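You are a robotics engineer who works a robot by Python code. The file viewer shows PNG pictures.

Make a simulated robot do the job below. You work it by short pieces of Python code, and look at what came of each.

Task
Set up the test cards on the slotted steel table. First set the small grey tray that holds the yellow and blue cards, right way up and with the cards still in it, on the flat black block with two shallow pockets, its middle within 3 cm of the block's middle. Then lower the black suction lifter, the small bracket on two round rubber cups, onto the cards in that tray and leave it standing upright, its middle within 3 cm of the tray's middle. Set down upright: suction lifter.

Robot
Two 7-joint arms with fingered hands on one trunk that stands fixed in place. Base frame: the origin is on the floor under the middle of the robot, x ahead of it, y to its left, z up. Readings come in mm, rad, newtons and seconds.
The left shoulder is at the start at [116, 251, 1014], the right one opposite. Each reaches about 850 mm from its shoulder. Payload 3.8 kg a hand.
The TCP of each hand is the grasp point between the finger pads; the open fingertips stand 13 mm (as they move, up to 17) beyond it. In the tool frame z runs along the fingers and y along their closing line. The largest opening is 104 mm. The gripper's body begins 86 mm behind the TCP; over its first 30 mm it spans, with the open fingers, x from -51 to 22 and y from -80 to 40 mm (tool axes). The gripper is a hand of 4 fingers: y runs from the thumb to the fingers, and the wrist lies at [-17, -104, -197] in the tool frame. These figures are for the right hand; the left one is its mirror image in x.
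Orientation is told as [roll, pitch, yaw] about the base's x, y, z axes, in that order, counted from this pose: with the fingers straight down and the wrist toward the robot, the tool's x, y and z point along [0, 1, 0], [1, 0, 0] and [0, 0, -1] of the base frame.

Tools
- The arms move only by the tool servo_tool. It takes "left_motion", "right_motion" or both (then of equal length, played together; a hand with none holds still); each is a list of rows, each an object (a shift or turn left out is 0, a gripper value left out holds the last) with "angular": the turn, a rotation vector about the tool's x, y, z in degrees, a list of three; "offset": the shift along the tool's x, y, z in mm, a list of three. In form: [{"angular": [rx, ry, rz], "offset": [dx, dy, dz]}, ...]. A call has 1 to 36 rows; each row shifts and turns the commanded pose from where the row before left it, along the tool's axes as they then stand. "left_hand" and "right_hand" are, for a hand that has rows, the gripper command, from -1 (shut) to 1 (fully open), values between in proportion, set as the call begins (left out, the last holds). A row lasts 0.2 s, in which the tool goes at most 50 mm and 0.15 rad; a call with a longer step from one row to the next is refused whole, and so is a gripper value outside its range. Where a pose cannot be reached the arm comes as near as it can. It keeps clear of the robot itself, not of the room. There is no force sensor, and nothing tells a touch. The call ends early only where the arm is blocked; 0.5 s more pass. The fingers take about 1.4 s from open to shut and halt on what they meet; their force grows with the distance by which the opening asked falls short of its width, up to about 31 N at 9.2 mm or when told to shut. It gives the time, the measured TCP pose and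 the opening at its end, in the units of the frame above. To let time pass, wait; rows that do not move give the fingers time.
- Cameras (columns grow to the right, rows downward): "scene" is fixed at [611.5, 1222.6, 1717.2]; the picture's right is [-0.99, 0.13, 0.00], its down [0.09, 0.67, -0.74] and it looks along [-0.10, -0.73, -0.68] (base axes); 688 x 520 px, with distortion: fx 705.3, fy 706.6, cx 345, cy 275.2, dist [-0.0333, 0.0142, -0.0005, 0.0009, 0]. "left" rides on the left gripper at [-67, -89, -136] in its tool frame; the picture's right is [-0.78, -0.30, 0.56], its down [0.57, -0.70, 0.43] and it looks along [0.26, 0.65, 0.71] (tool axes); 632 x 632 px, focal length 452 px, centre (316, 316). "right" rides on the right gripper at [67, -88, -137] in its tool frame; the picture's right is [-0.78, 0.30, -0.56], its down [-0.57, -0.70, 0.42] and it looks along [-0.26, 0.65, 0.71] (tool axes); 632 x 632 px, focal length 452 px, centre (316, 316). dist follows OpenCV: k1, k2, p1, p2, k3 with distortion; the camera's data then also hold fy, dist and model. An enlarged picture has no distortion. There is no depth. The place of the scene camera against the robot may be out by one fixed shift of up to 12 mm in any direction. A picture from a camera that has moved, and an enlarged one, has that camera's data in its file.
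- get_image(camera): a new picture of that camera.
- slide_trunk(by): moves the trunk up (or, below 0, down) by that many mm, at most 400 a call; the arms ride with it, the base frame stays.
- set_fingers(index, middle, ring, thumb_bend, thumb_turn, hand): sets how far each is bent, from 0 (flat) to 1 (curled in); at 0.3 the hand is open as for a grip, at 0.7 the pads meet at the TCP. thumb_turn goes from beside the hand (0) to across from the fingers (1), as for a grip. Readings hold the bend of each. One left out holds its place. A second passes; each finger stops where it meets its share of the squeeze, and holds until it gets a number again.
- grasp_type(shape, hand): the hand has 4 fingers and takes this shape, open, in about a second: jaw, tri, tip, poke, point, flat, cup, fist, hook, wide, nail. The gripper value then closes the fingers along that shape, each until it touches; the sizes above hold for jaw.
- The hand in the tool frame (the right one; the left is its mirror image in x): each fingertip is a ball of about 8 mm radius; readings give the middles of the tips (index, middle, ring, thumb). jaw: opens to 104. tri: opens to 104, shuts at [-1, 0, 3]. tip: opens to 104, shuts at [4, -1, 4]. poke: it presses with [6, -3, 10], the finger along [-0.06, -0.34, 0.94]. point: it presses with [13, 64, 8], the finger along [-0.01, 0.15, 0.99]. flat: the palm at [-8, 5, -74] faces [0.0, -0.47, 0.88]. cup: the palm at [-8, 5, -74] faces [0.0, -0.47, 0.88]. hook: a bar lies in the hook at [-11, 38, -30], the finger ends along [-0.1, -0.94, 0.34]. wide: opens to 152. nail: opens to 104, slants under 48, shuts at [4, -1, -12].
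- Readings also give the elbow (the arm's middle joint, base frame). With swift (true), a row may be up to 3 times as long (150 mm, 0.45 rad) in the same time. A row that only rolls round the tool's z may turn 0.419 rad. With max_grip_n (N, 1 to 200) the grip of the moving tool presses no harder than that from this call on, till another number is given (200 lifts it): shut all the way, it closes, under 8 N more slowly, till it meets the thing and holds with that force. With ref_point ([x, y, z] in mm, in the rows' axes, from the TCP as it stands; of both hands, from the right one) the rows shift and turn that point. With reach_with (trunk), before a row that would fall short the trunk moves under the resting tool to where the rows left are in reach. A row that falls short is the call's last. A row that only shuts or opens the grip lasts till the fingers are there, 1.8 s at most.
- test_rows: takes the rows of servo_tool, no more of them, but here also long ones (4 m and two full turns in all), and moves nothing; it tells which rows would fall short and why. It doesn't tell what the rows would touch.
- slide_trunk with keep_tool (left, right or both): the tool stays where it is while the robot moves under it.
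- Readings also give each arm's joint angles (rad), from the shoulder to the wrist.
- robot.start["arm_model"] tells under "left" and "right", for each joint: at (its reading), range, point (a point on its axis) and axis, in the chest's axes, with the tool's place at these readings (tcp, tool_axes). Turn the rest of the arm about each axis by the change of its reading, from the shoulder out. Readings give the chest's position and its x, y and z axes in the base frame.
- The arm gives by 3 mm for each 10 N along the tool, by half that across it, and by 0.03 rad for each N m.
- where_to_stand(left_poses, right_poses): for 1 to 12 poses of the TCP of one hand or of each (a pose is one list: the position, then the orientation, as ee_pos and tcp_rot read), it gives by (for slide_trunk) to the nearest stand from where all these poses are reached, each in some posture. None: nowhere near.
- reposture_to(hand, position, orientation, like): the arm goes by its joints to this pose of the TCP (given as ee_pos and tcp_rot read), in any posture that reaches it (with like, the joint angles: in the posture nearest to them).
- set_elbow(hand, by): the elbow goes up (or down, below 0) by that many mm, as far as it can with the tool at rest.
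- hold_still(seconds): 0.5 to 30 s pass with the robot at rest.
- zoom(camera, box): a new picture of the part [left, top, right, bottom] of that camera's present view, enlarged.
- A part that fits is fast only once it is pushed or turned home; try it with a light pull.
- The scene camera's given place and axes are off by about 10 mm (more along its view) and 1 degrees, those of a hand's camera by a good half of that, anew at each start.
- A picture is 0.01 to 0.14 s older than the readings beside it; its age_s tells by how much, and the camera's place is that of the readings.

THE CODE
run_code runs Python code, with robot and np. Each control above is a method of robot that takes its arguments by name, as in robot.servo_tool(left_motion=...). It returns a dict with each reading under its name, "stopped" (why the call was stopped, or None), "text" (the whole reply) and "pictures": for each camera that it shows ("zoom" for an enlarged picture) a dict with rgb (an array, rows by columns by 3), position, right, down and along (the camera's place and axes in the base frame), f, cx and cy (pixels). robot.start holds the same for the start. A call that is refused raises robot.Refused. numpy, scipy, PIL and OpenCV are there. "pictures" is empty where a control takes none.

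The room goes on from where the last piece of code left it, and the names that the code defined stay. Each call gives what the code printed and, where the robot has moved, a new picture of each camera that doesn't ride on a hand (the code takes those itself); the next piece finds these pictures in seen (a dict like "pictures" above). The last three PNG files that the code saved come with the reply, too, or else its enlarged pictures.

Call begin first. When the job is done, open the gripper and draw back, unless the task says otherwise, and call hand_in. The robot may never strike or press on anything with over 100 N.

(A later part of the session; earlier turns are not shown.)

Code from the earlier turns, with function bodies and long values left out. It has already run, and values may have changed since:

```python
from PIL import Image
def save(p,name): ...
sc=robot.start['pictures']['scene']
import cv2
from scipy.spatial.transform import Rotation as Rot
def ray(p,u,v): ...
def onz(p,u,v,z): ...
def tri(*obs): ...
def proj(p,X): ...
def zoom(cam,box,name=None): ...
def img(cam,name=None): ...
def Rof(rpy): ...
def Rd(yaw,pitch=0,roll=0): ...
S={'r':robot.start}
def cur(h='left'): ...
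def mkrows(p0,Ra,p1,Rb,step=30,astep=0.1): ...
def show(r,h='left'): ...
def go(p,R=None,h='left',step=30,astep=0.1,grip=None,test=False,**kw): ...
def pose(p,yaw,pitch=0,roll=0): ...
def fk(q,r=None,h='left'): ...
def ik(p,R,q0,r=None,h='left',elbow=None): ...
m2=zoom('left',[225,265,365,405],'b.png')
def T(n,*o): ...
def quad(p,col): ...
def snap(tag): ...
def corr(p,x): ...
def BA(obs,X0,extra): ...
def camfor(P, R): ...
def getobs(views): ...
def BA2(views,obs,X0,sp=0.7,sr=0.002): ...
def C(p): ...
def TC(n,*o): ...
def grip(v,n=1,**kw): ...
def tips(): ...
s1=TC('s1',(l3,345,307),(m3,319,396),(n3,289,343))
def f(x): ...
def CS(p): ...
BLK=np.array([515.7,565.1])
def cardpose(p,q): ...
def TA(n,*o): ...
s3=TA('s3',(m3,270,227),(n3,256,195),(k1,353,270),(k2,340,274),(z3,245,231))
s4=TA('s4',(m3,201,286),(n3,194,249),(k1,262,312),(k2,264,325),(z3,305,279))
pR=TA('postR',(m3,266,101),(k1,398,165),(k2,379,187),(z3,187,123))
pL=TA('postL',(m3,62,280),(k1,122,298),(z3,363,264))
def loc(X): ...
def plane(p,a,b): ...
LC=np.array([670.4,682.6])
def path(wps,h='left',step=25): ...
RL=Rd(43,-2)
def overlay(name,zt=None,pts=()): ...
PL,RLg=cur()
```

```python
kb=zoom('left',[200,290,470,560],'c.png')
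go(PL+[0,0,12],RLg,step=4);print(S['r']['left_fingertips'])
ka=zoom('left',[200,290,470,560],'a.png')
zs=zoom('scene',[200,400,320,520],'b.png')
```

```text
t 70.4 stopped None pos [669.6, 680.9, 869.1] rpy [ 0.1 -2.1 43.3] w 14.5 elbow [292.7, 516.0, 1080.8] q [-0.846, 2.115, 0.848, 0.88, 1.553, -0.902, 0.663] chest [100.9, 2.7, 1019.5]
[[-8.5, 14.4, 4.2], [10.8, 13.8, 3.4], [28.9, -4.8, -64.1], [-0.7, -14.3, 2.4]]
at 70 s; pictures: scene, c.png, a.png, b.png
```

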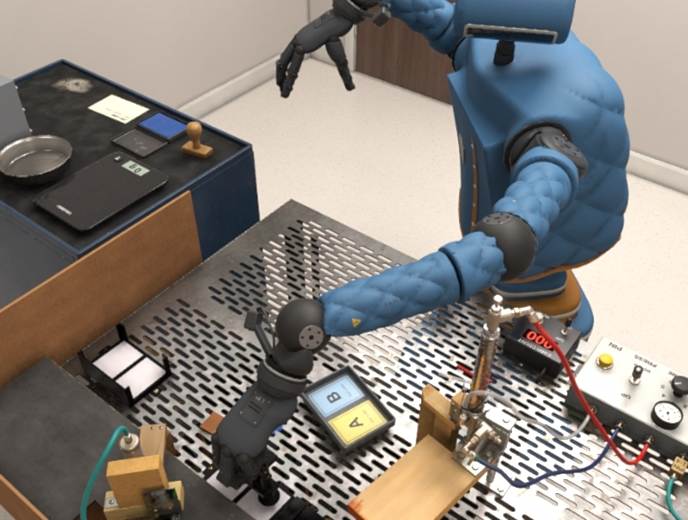

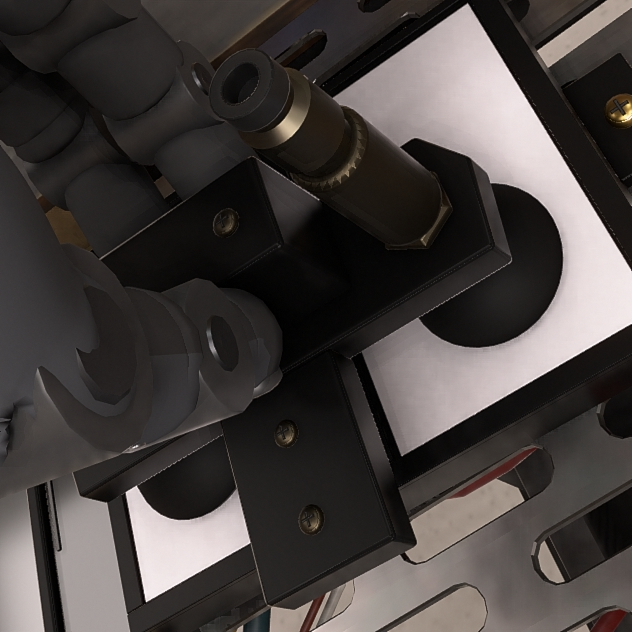

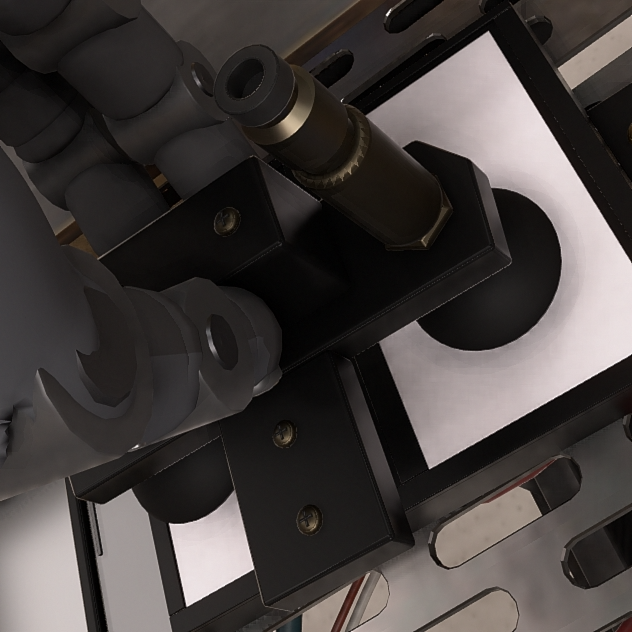

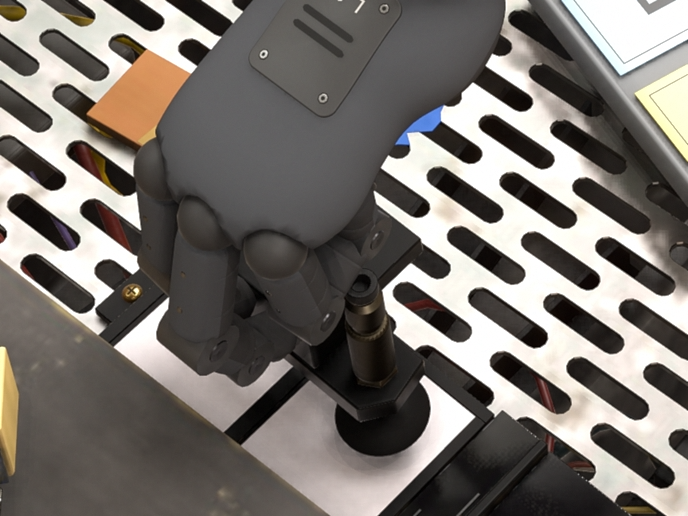

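```python
go(PL+[-3,-3,45],RLg,step=8)
Rz2=Rot.from_euler('z',26.5-43,degrees=True).as_matrix();RT=Rz2@RLg
TC_=np.array([515.9,562.5]);u=np.array([np.cos(np.radians(26.5)),np.sin(np.radians(26.5))])
PT=TC_+5*u
r=go([*PT,900],RT,test=True,step=15)
if 'every row' in r['text']: go([*PT,900],RT,step=15)
print(S['r']['left_fingertips'])
kc=zoom('left',[200,290,470,560],'a.png');o1=img('left','c.png')
zs=zoom('scene',[280,330,420,470],'b.png')
```

```text
t 71.8 stopped None pos [668.3, 676.1, 903.2] rpy [ 0.1 -2.1 43.3] w 14.2 elbow [286.9, 514.2, 1094.6] q [-0.777, 2.124, 0.848, 0.883, 1.552, -0.97, 0.644] chest [101.0, 2.7, 1019.5]
every row is in reach
left fingertips at the last pose, as now bent (base frame): [[536.0, 564.0, 896.0], [529.0, 581.0, 897.0], [502.0, 589.0, 965.0], [507.0, 558.0, 897.0]]
t 75.4 stopped None pos [520.7, 564.2, 899.4] rpy [-0.1 -2.1 26.9] w 14.3 elbow [129.1, 575.7, 1001.6] q [-0.269, 1.482, 0.846, 1.892, 1.148, -1.37, 0.707] chest [100.3, 2.7, 1019.6]
[[-7.3, 13.2, 4.0], [10.8, 13.8, 3.4], [29.8, -3.3, -65.1], [-0.2, -15.9, 2.2]]
at 75 s; pictures: scene, a.png, c.png, b.png
```

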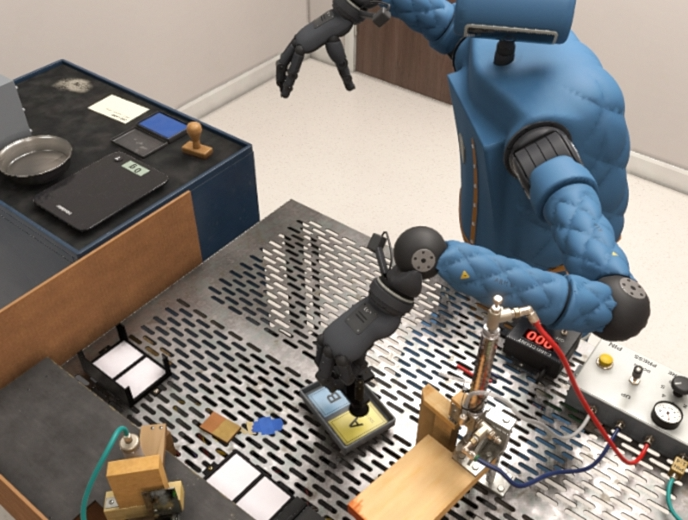

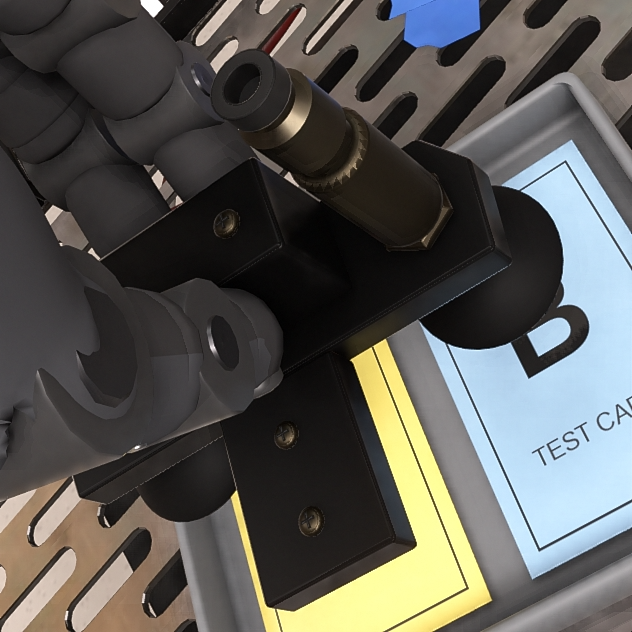

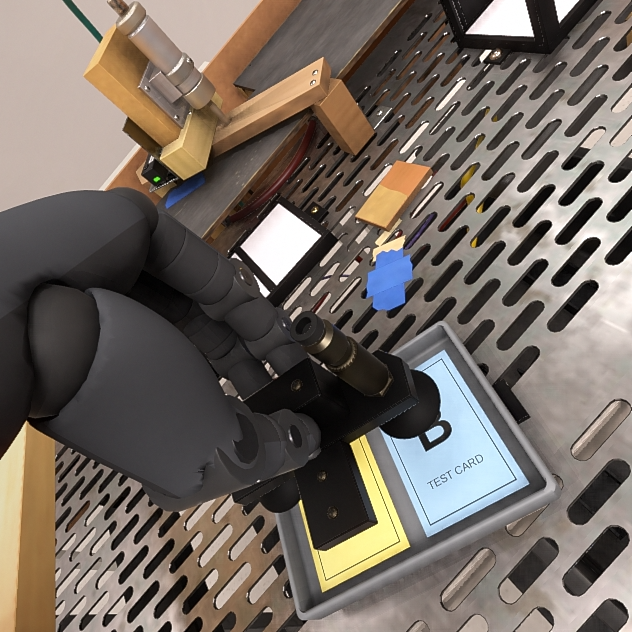

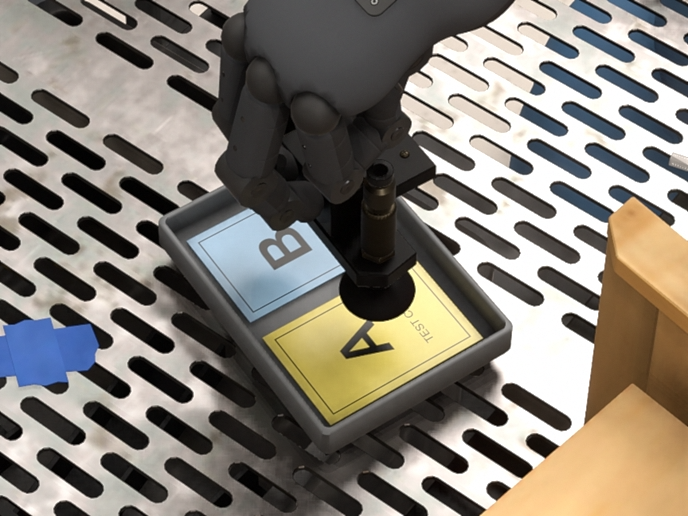

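```python
go([*PT,875],RT,step=7)
go([*PT,864],RT,step=4)
kd=zoom('left',[200,290,470,560],'a.png');o2=img('left','c.png')
zs=zoom('scene',[280,330,420,470],'b.png')
```

```text
t 76.7 stopped None pos [521.5, 565.9, 875.1] rpy [-0.1 -2.1 26.9] w 14.3 elbow [124.7, 570.8, 991.2] q [-0.29, 1.454, 0.808, 1.906, 1.11, -1.321, 0.723] chest [100.3, 2.7, 1019.6]
t 77.7 stopped None pos [519.9, 564.4, 864.1] rpy [ 0.3 -1.8 26.3] w 14.0 elbow [125.8, 574.2, 986.3] q [-0.3, 1.443, 0.792, 1.915, 1.096, -1.306, 0.721] chest [100.3, 2.7, 1019.6]
at 78 s; pictures: scene, a.png, c.png, b.png
```

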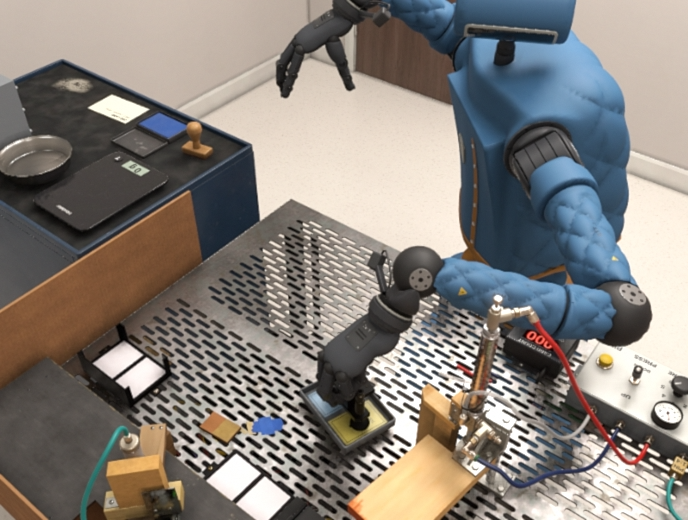

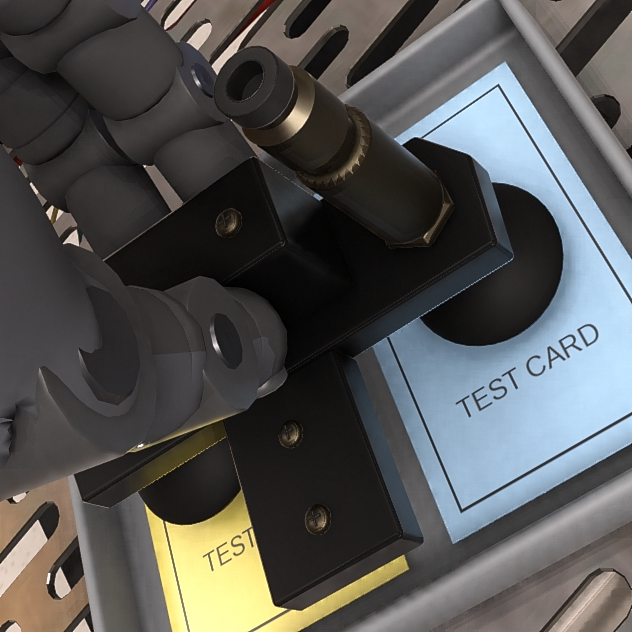

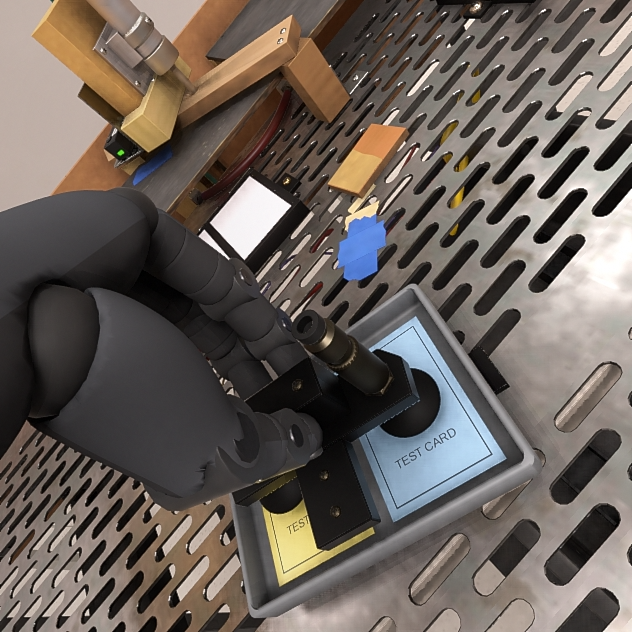

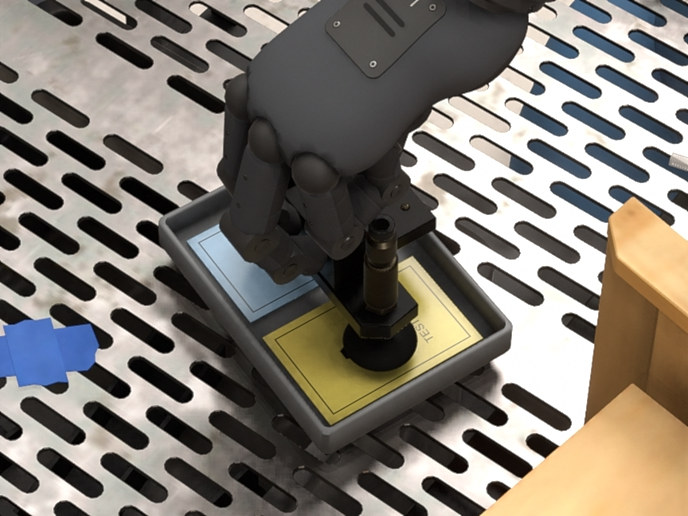

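```python
def dz(d):
    P,R=cur();r=robot.servo_tool(left_motion=[{'offset':[float(a) for a in R.T@np.array([0,0,d])]}]);S['r']=r;print(r['left_ee_pos'],np.degrees(r['left_tcp_rot']),r['left_width'],r['left_fingertips'])
ks=[]
for i in range(3):
    dz(-2);ks.append(zoom('left',[200,290,470,560],'k%d.png'%i))
```

```text
[519.0, 565.2, 861.3] [ 0.3 -1.8 26.3] 13.9 [[-7.3, 13.2, 4.0], [10.8, 13.8, 3.4], [29.8, -3.3, -65.1], [-1.5, -16.0, 2.3]]
[519.8, 565.6, 859.8] [ 0.3 -1.8 26.3] 13.9 [[-7.3, 13.2, 4.0], [10.8, 13.8, 3.4], [29.8, -3.3, -65.1], [-1.5, -16.0, 2.3]]
[520.3, 564.6, 859.0] [ 0.3 -1.9 26.3] 13.9 [[-7.3, 13.2, 4.0], [10.8, 13.8, 3.4], [29.8, -3.3, -65.1], [-1.5, -16.0, 2.3]]
at 79 s; pictures: scene, k0.png, k1.png, k2.png
```

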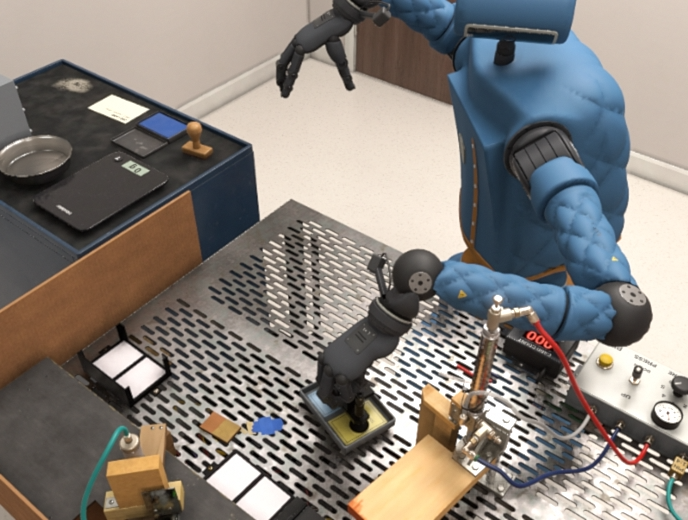

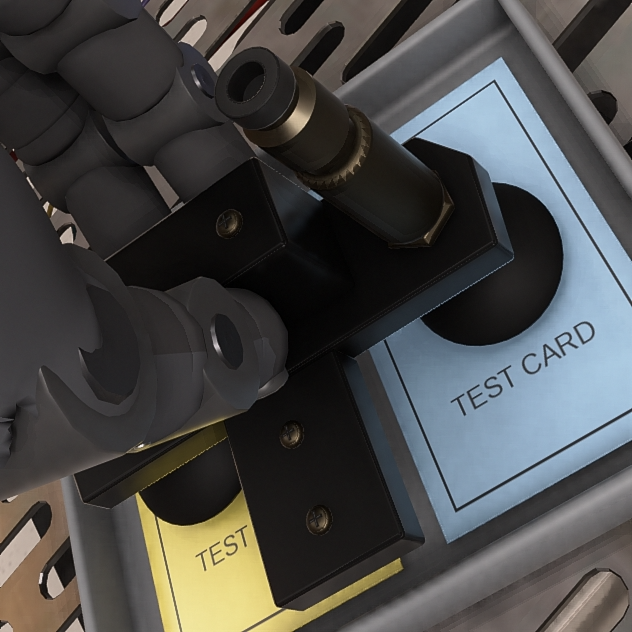

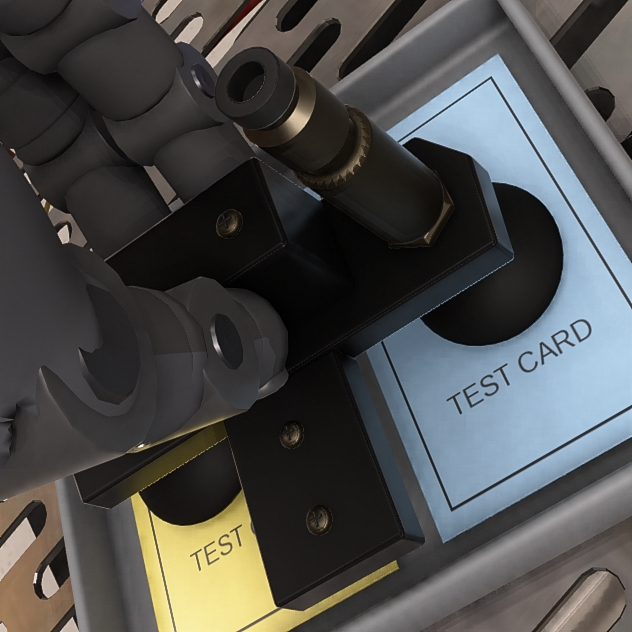

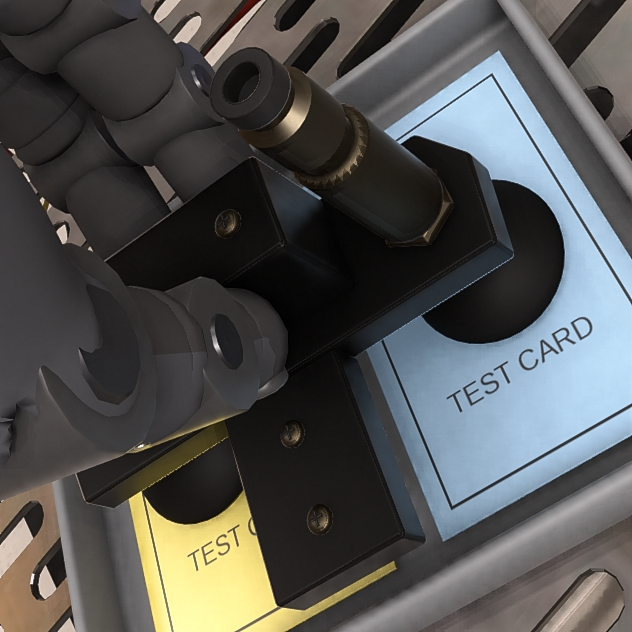

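```python
grip(-0.25,n=6)
zoom('left',[200,290,470,560],'a.png')
zs=zoom('scene',[280,330,420,470],'b.png')
```

```text
grip -0.25 w 39.1 [[-8.2, 27.0, 4.1], [11.6, 26.3, 4.2], [29.8, -7.0, -54.0], [0.3, -28.6, 3.4]] [0.55, 0.55, 0.95, 0.55, 1.0] [520.3, 564.6, 859.4]
at 82 s; pictures: scene, a.png, b.png
```

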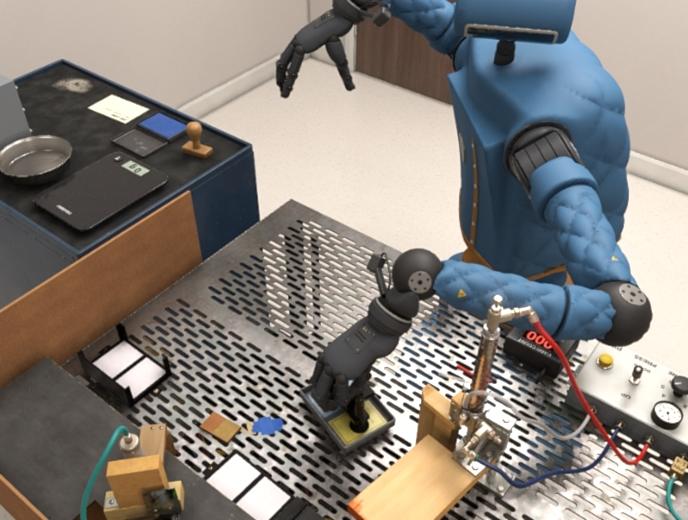

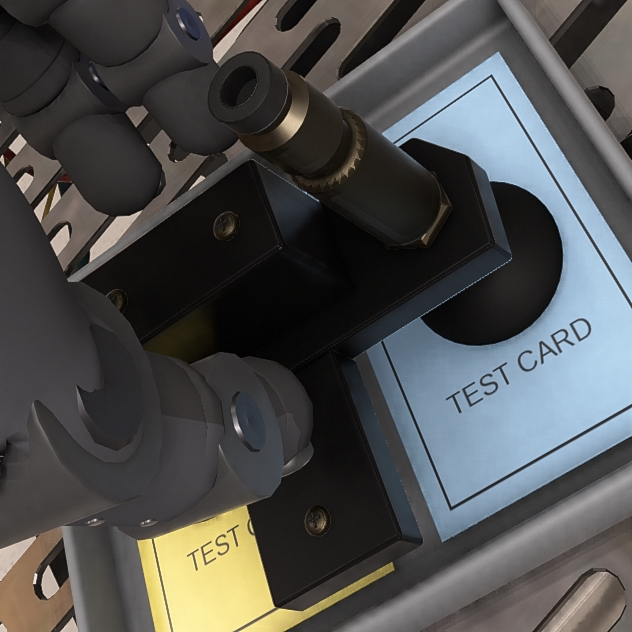

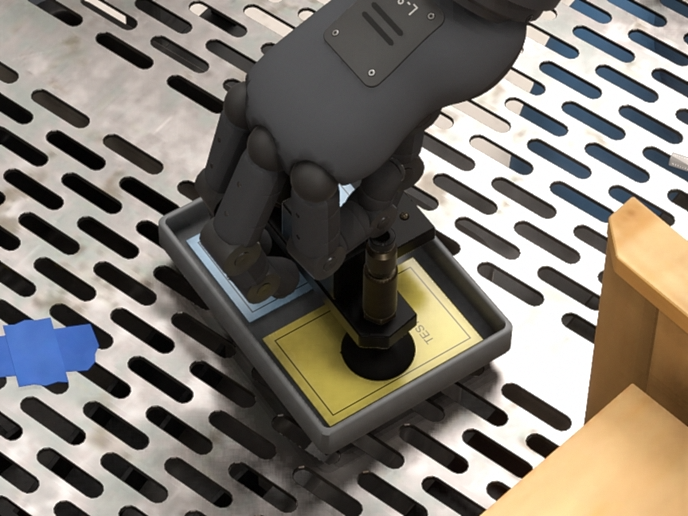

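```python
P,R=cur();go(P+[0,0,80],R,step=10)
go([465,480,985],Rd(35),step=20)
r=robot.grasp_type(shape='jaw',hand='left');S['r']=r;grip(1,n=3)
f0=img('left','c.png');uv=proj(C(f0),[516,563,835]);f1=zoom('left',[uv[0]-115,uv[1]-115,uv[0]+115,uv[1]+115],'a.png')
fs=zoom('scene',[285,350,415,465],'b.png')
```

```text
t 83.9 stopped None pos [518.2, 565.3, 937.3] rpy [ 0.3 -1.8 26.2] w 39.1 elbow [139.7, 571.9, 1013.2] q [-0.194, 1.534, 0.86, 1.854, 1.213, -1.445, 0.67] chest [100.2, 2.6, 1019.6]
t 85.6 stopped None pos [466.1, 479.1, 985.3] rpy [ 0.3 -0.3 35.3] w 39.1 elbow [143.0, 572.5, 1042.7] q [-0.087, 1.609, 0.925, 2.136, 1.299, -1.777, 1.072] chest [100.2, 2.5, 1019.6]
grip 1 w 96.2 [[-12.5, 58.2, 3.4], [10.8, 61.0, 4.1], [35.4, 58.7, 0.3], [-0.9, -60.6, 0.8]] [0.31, 0.3, 0.3, 0.35, 0.98] [466.3, 479.2, 985.1]
at 89 s; pictures: scene, c.png, a.png, b.png
```

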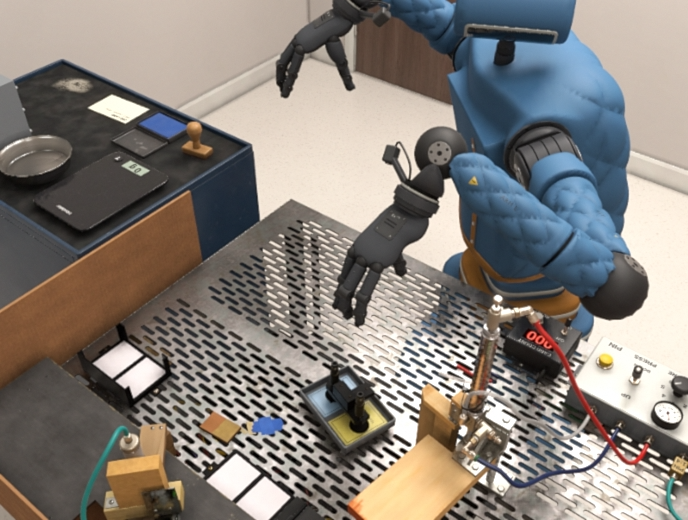

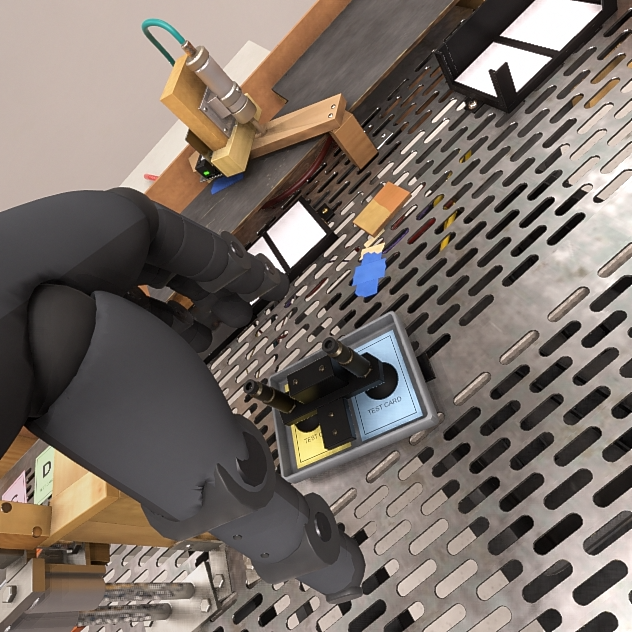

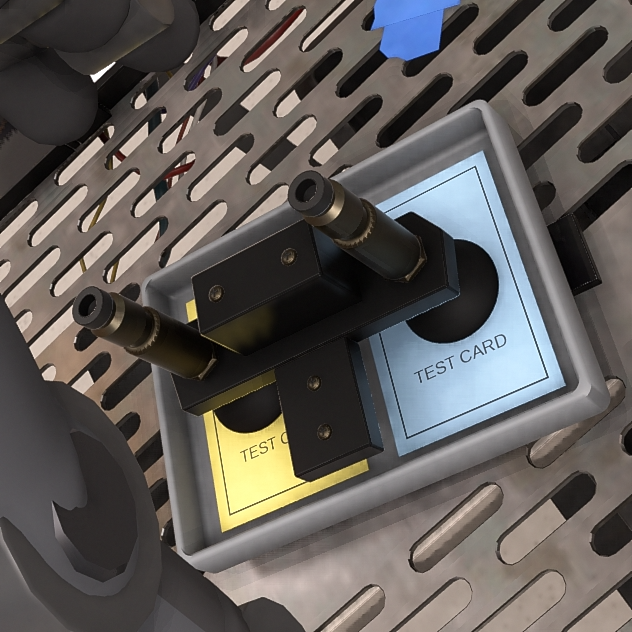

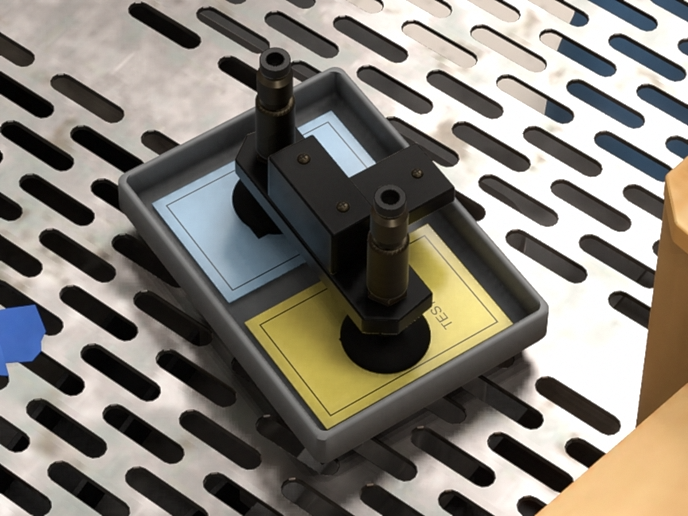

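```python
a=TA('postR',(f1,307,191),(fs,275,60));b=TA('postL',(f1,89,305),(fs,389,196));TA('s1',(f1,324,432),(fs,417,174))
tc=np.mean([TA('c1',(f1,598,408),(fs,335,71)),TA('c2',(f1,192,563),(fs,544,302)),TA('c3',(f1,147,282),(fs,323,434)),TA('c4',(f1,481,104),(fs,123,179))],0)
print('tray',tc,'to block',np.linalg.norm(tc[:2]-BLK),'lifter to tray',np.linalg.norm(((a+b)/2-tc)[:2]))
print('tab now',onz(C(f1),601,284,804.5),'before',onz(C(m2),587,263,804.5))
go([420,440,1060],Rd(15),step=25)
r=robot.hold_still(seconds=2)
e=img('scene');Image.fromarray(np.hstack([sc['rgb'],e['rgb']])).save('a.png');zoom('scene',[285,350,415,465],'b.png')
```

```text
postR [530.6 534.1 889.9] [0.4 0.4]
postL [500.6 595.6 890.3] [0.4 0.4]
s1 [483.2 549.9 840.8] [0.4 0.4]
c1 [501.2 484.7 820.1] [1.5 1.5]
c2 [446.3 596.7 824.7] [0.5 0.5]
c3 [527.8 639.2 825. ] [1. 1.]
c4 [583.8 527.3 824.8] [0.4 0.4]
tray [514.8 562.  823.7] to block 3.2576592457433624 lifter to tray 2.9743846825267077
tab now [536.9 494.  804.5] before [536.7 493.3 804.5]
t 92.0 stopped None pos [419.6, 440.2, 1060.9] rpy [-0.2 -0.5 15. ] w 96.2 elbow [137.8, 572.2, 1055.6] q [0.087, 1.634, 1.059, 2.112, 1.604, -1.847, 0.789] chest [100.7, 1.2, 1019.1]
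at 95 s; pictures: scene, a.png, b.png
```

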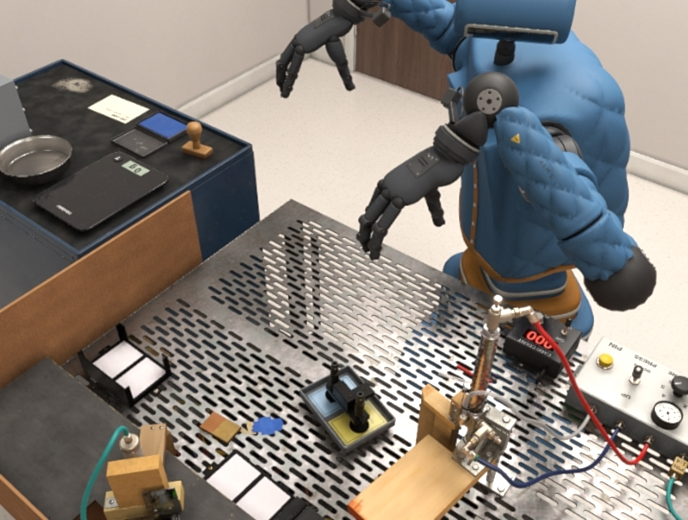

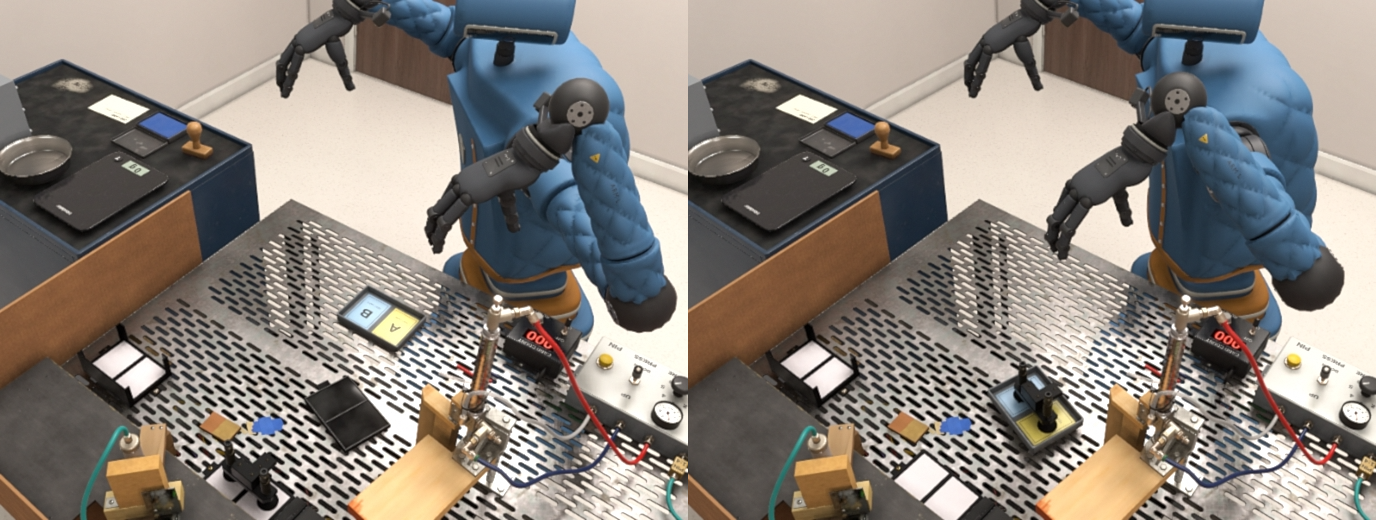

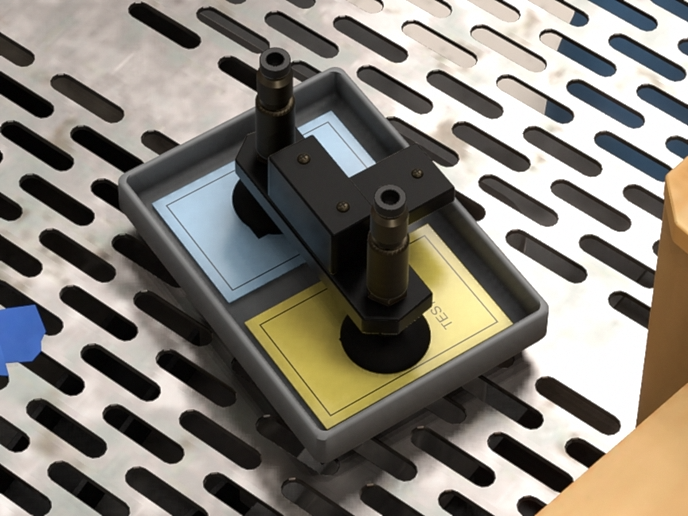

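Request:
hand_in()

```text
Handed in.
```

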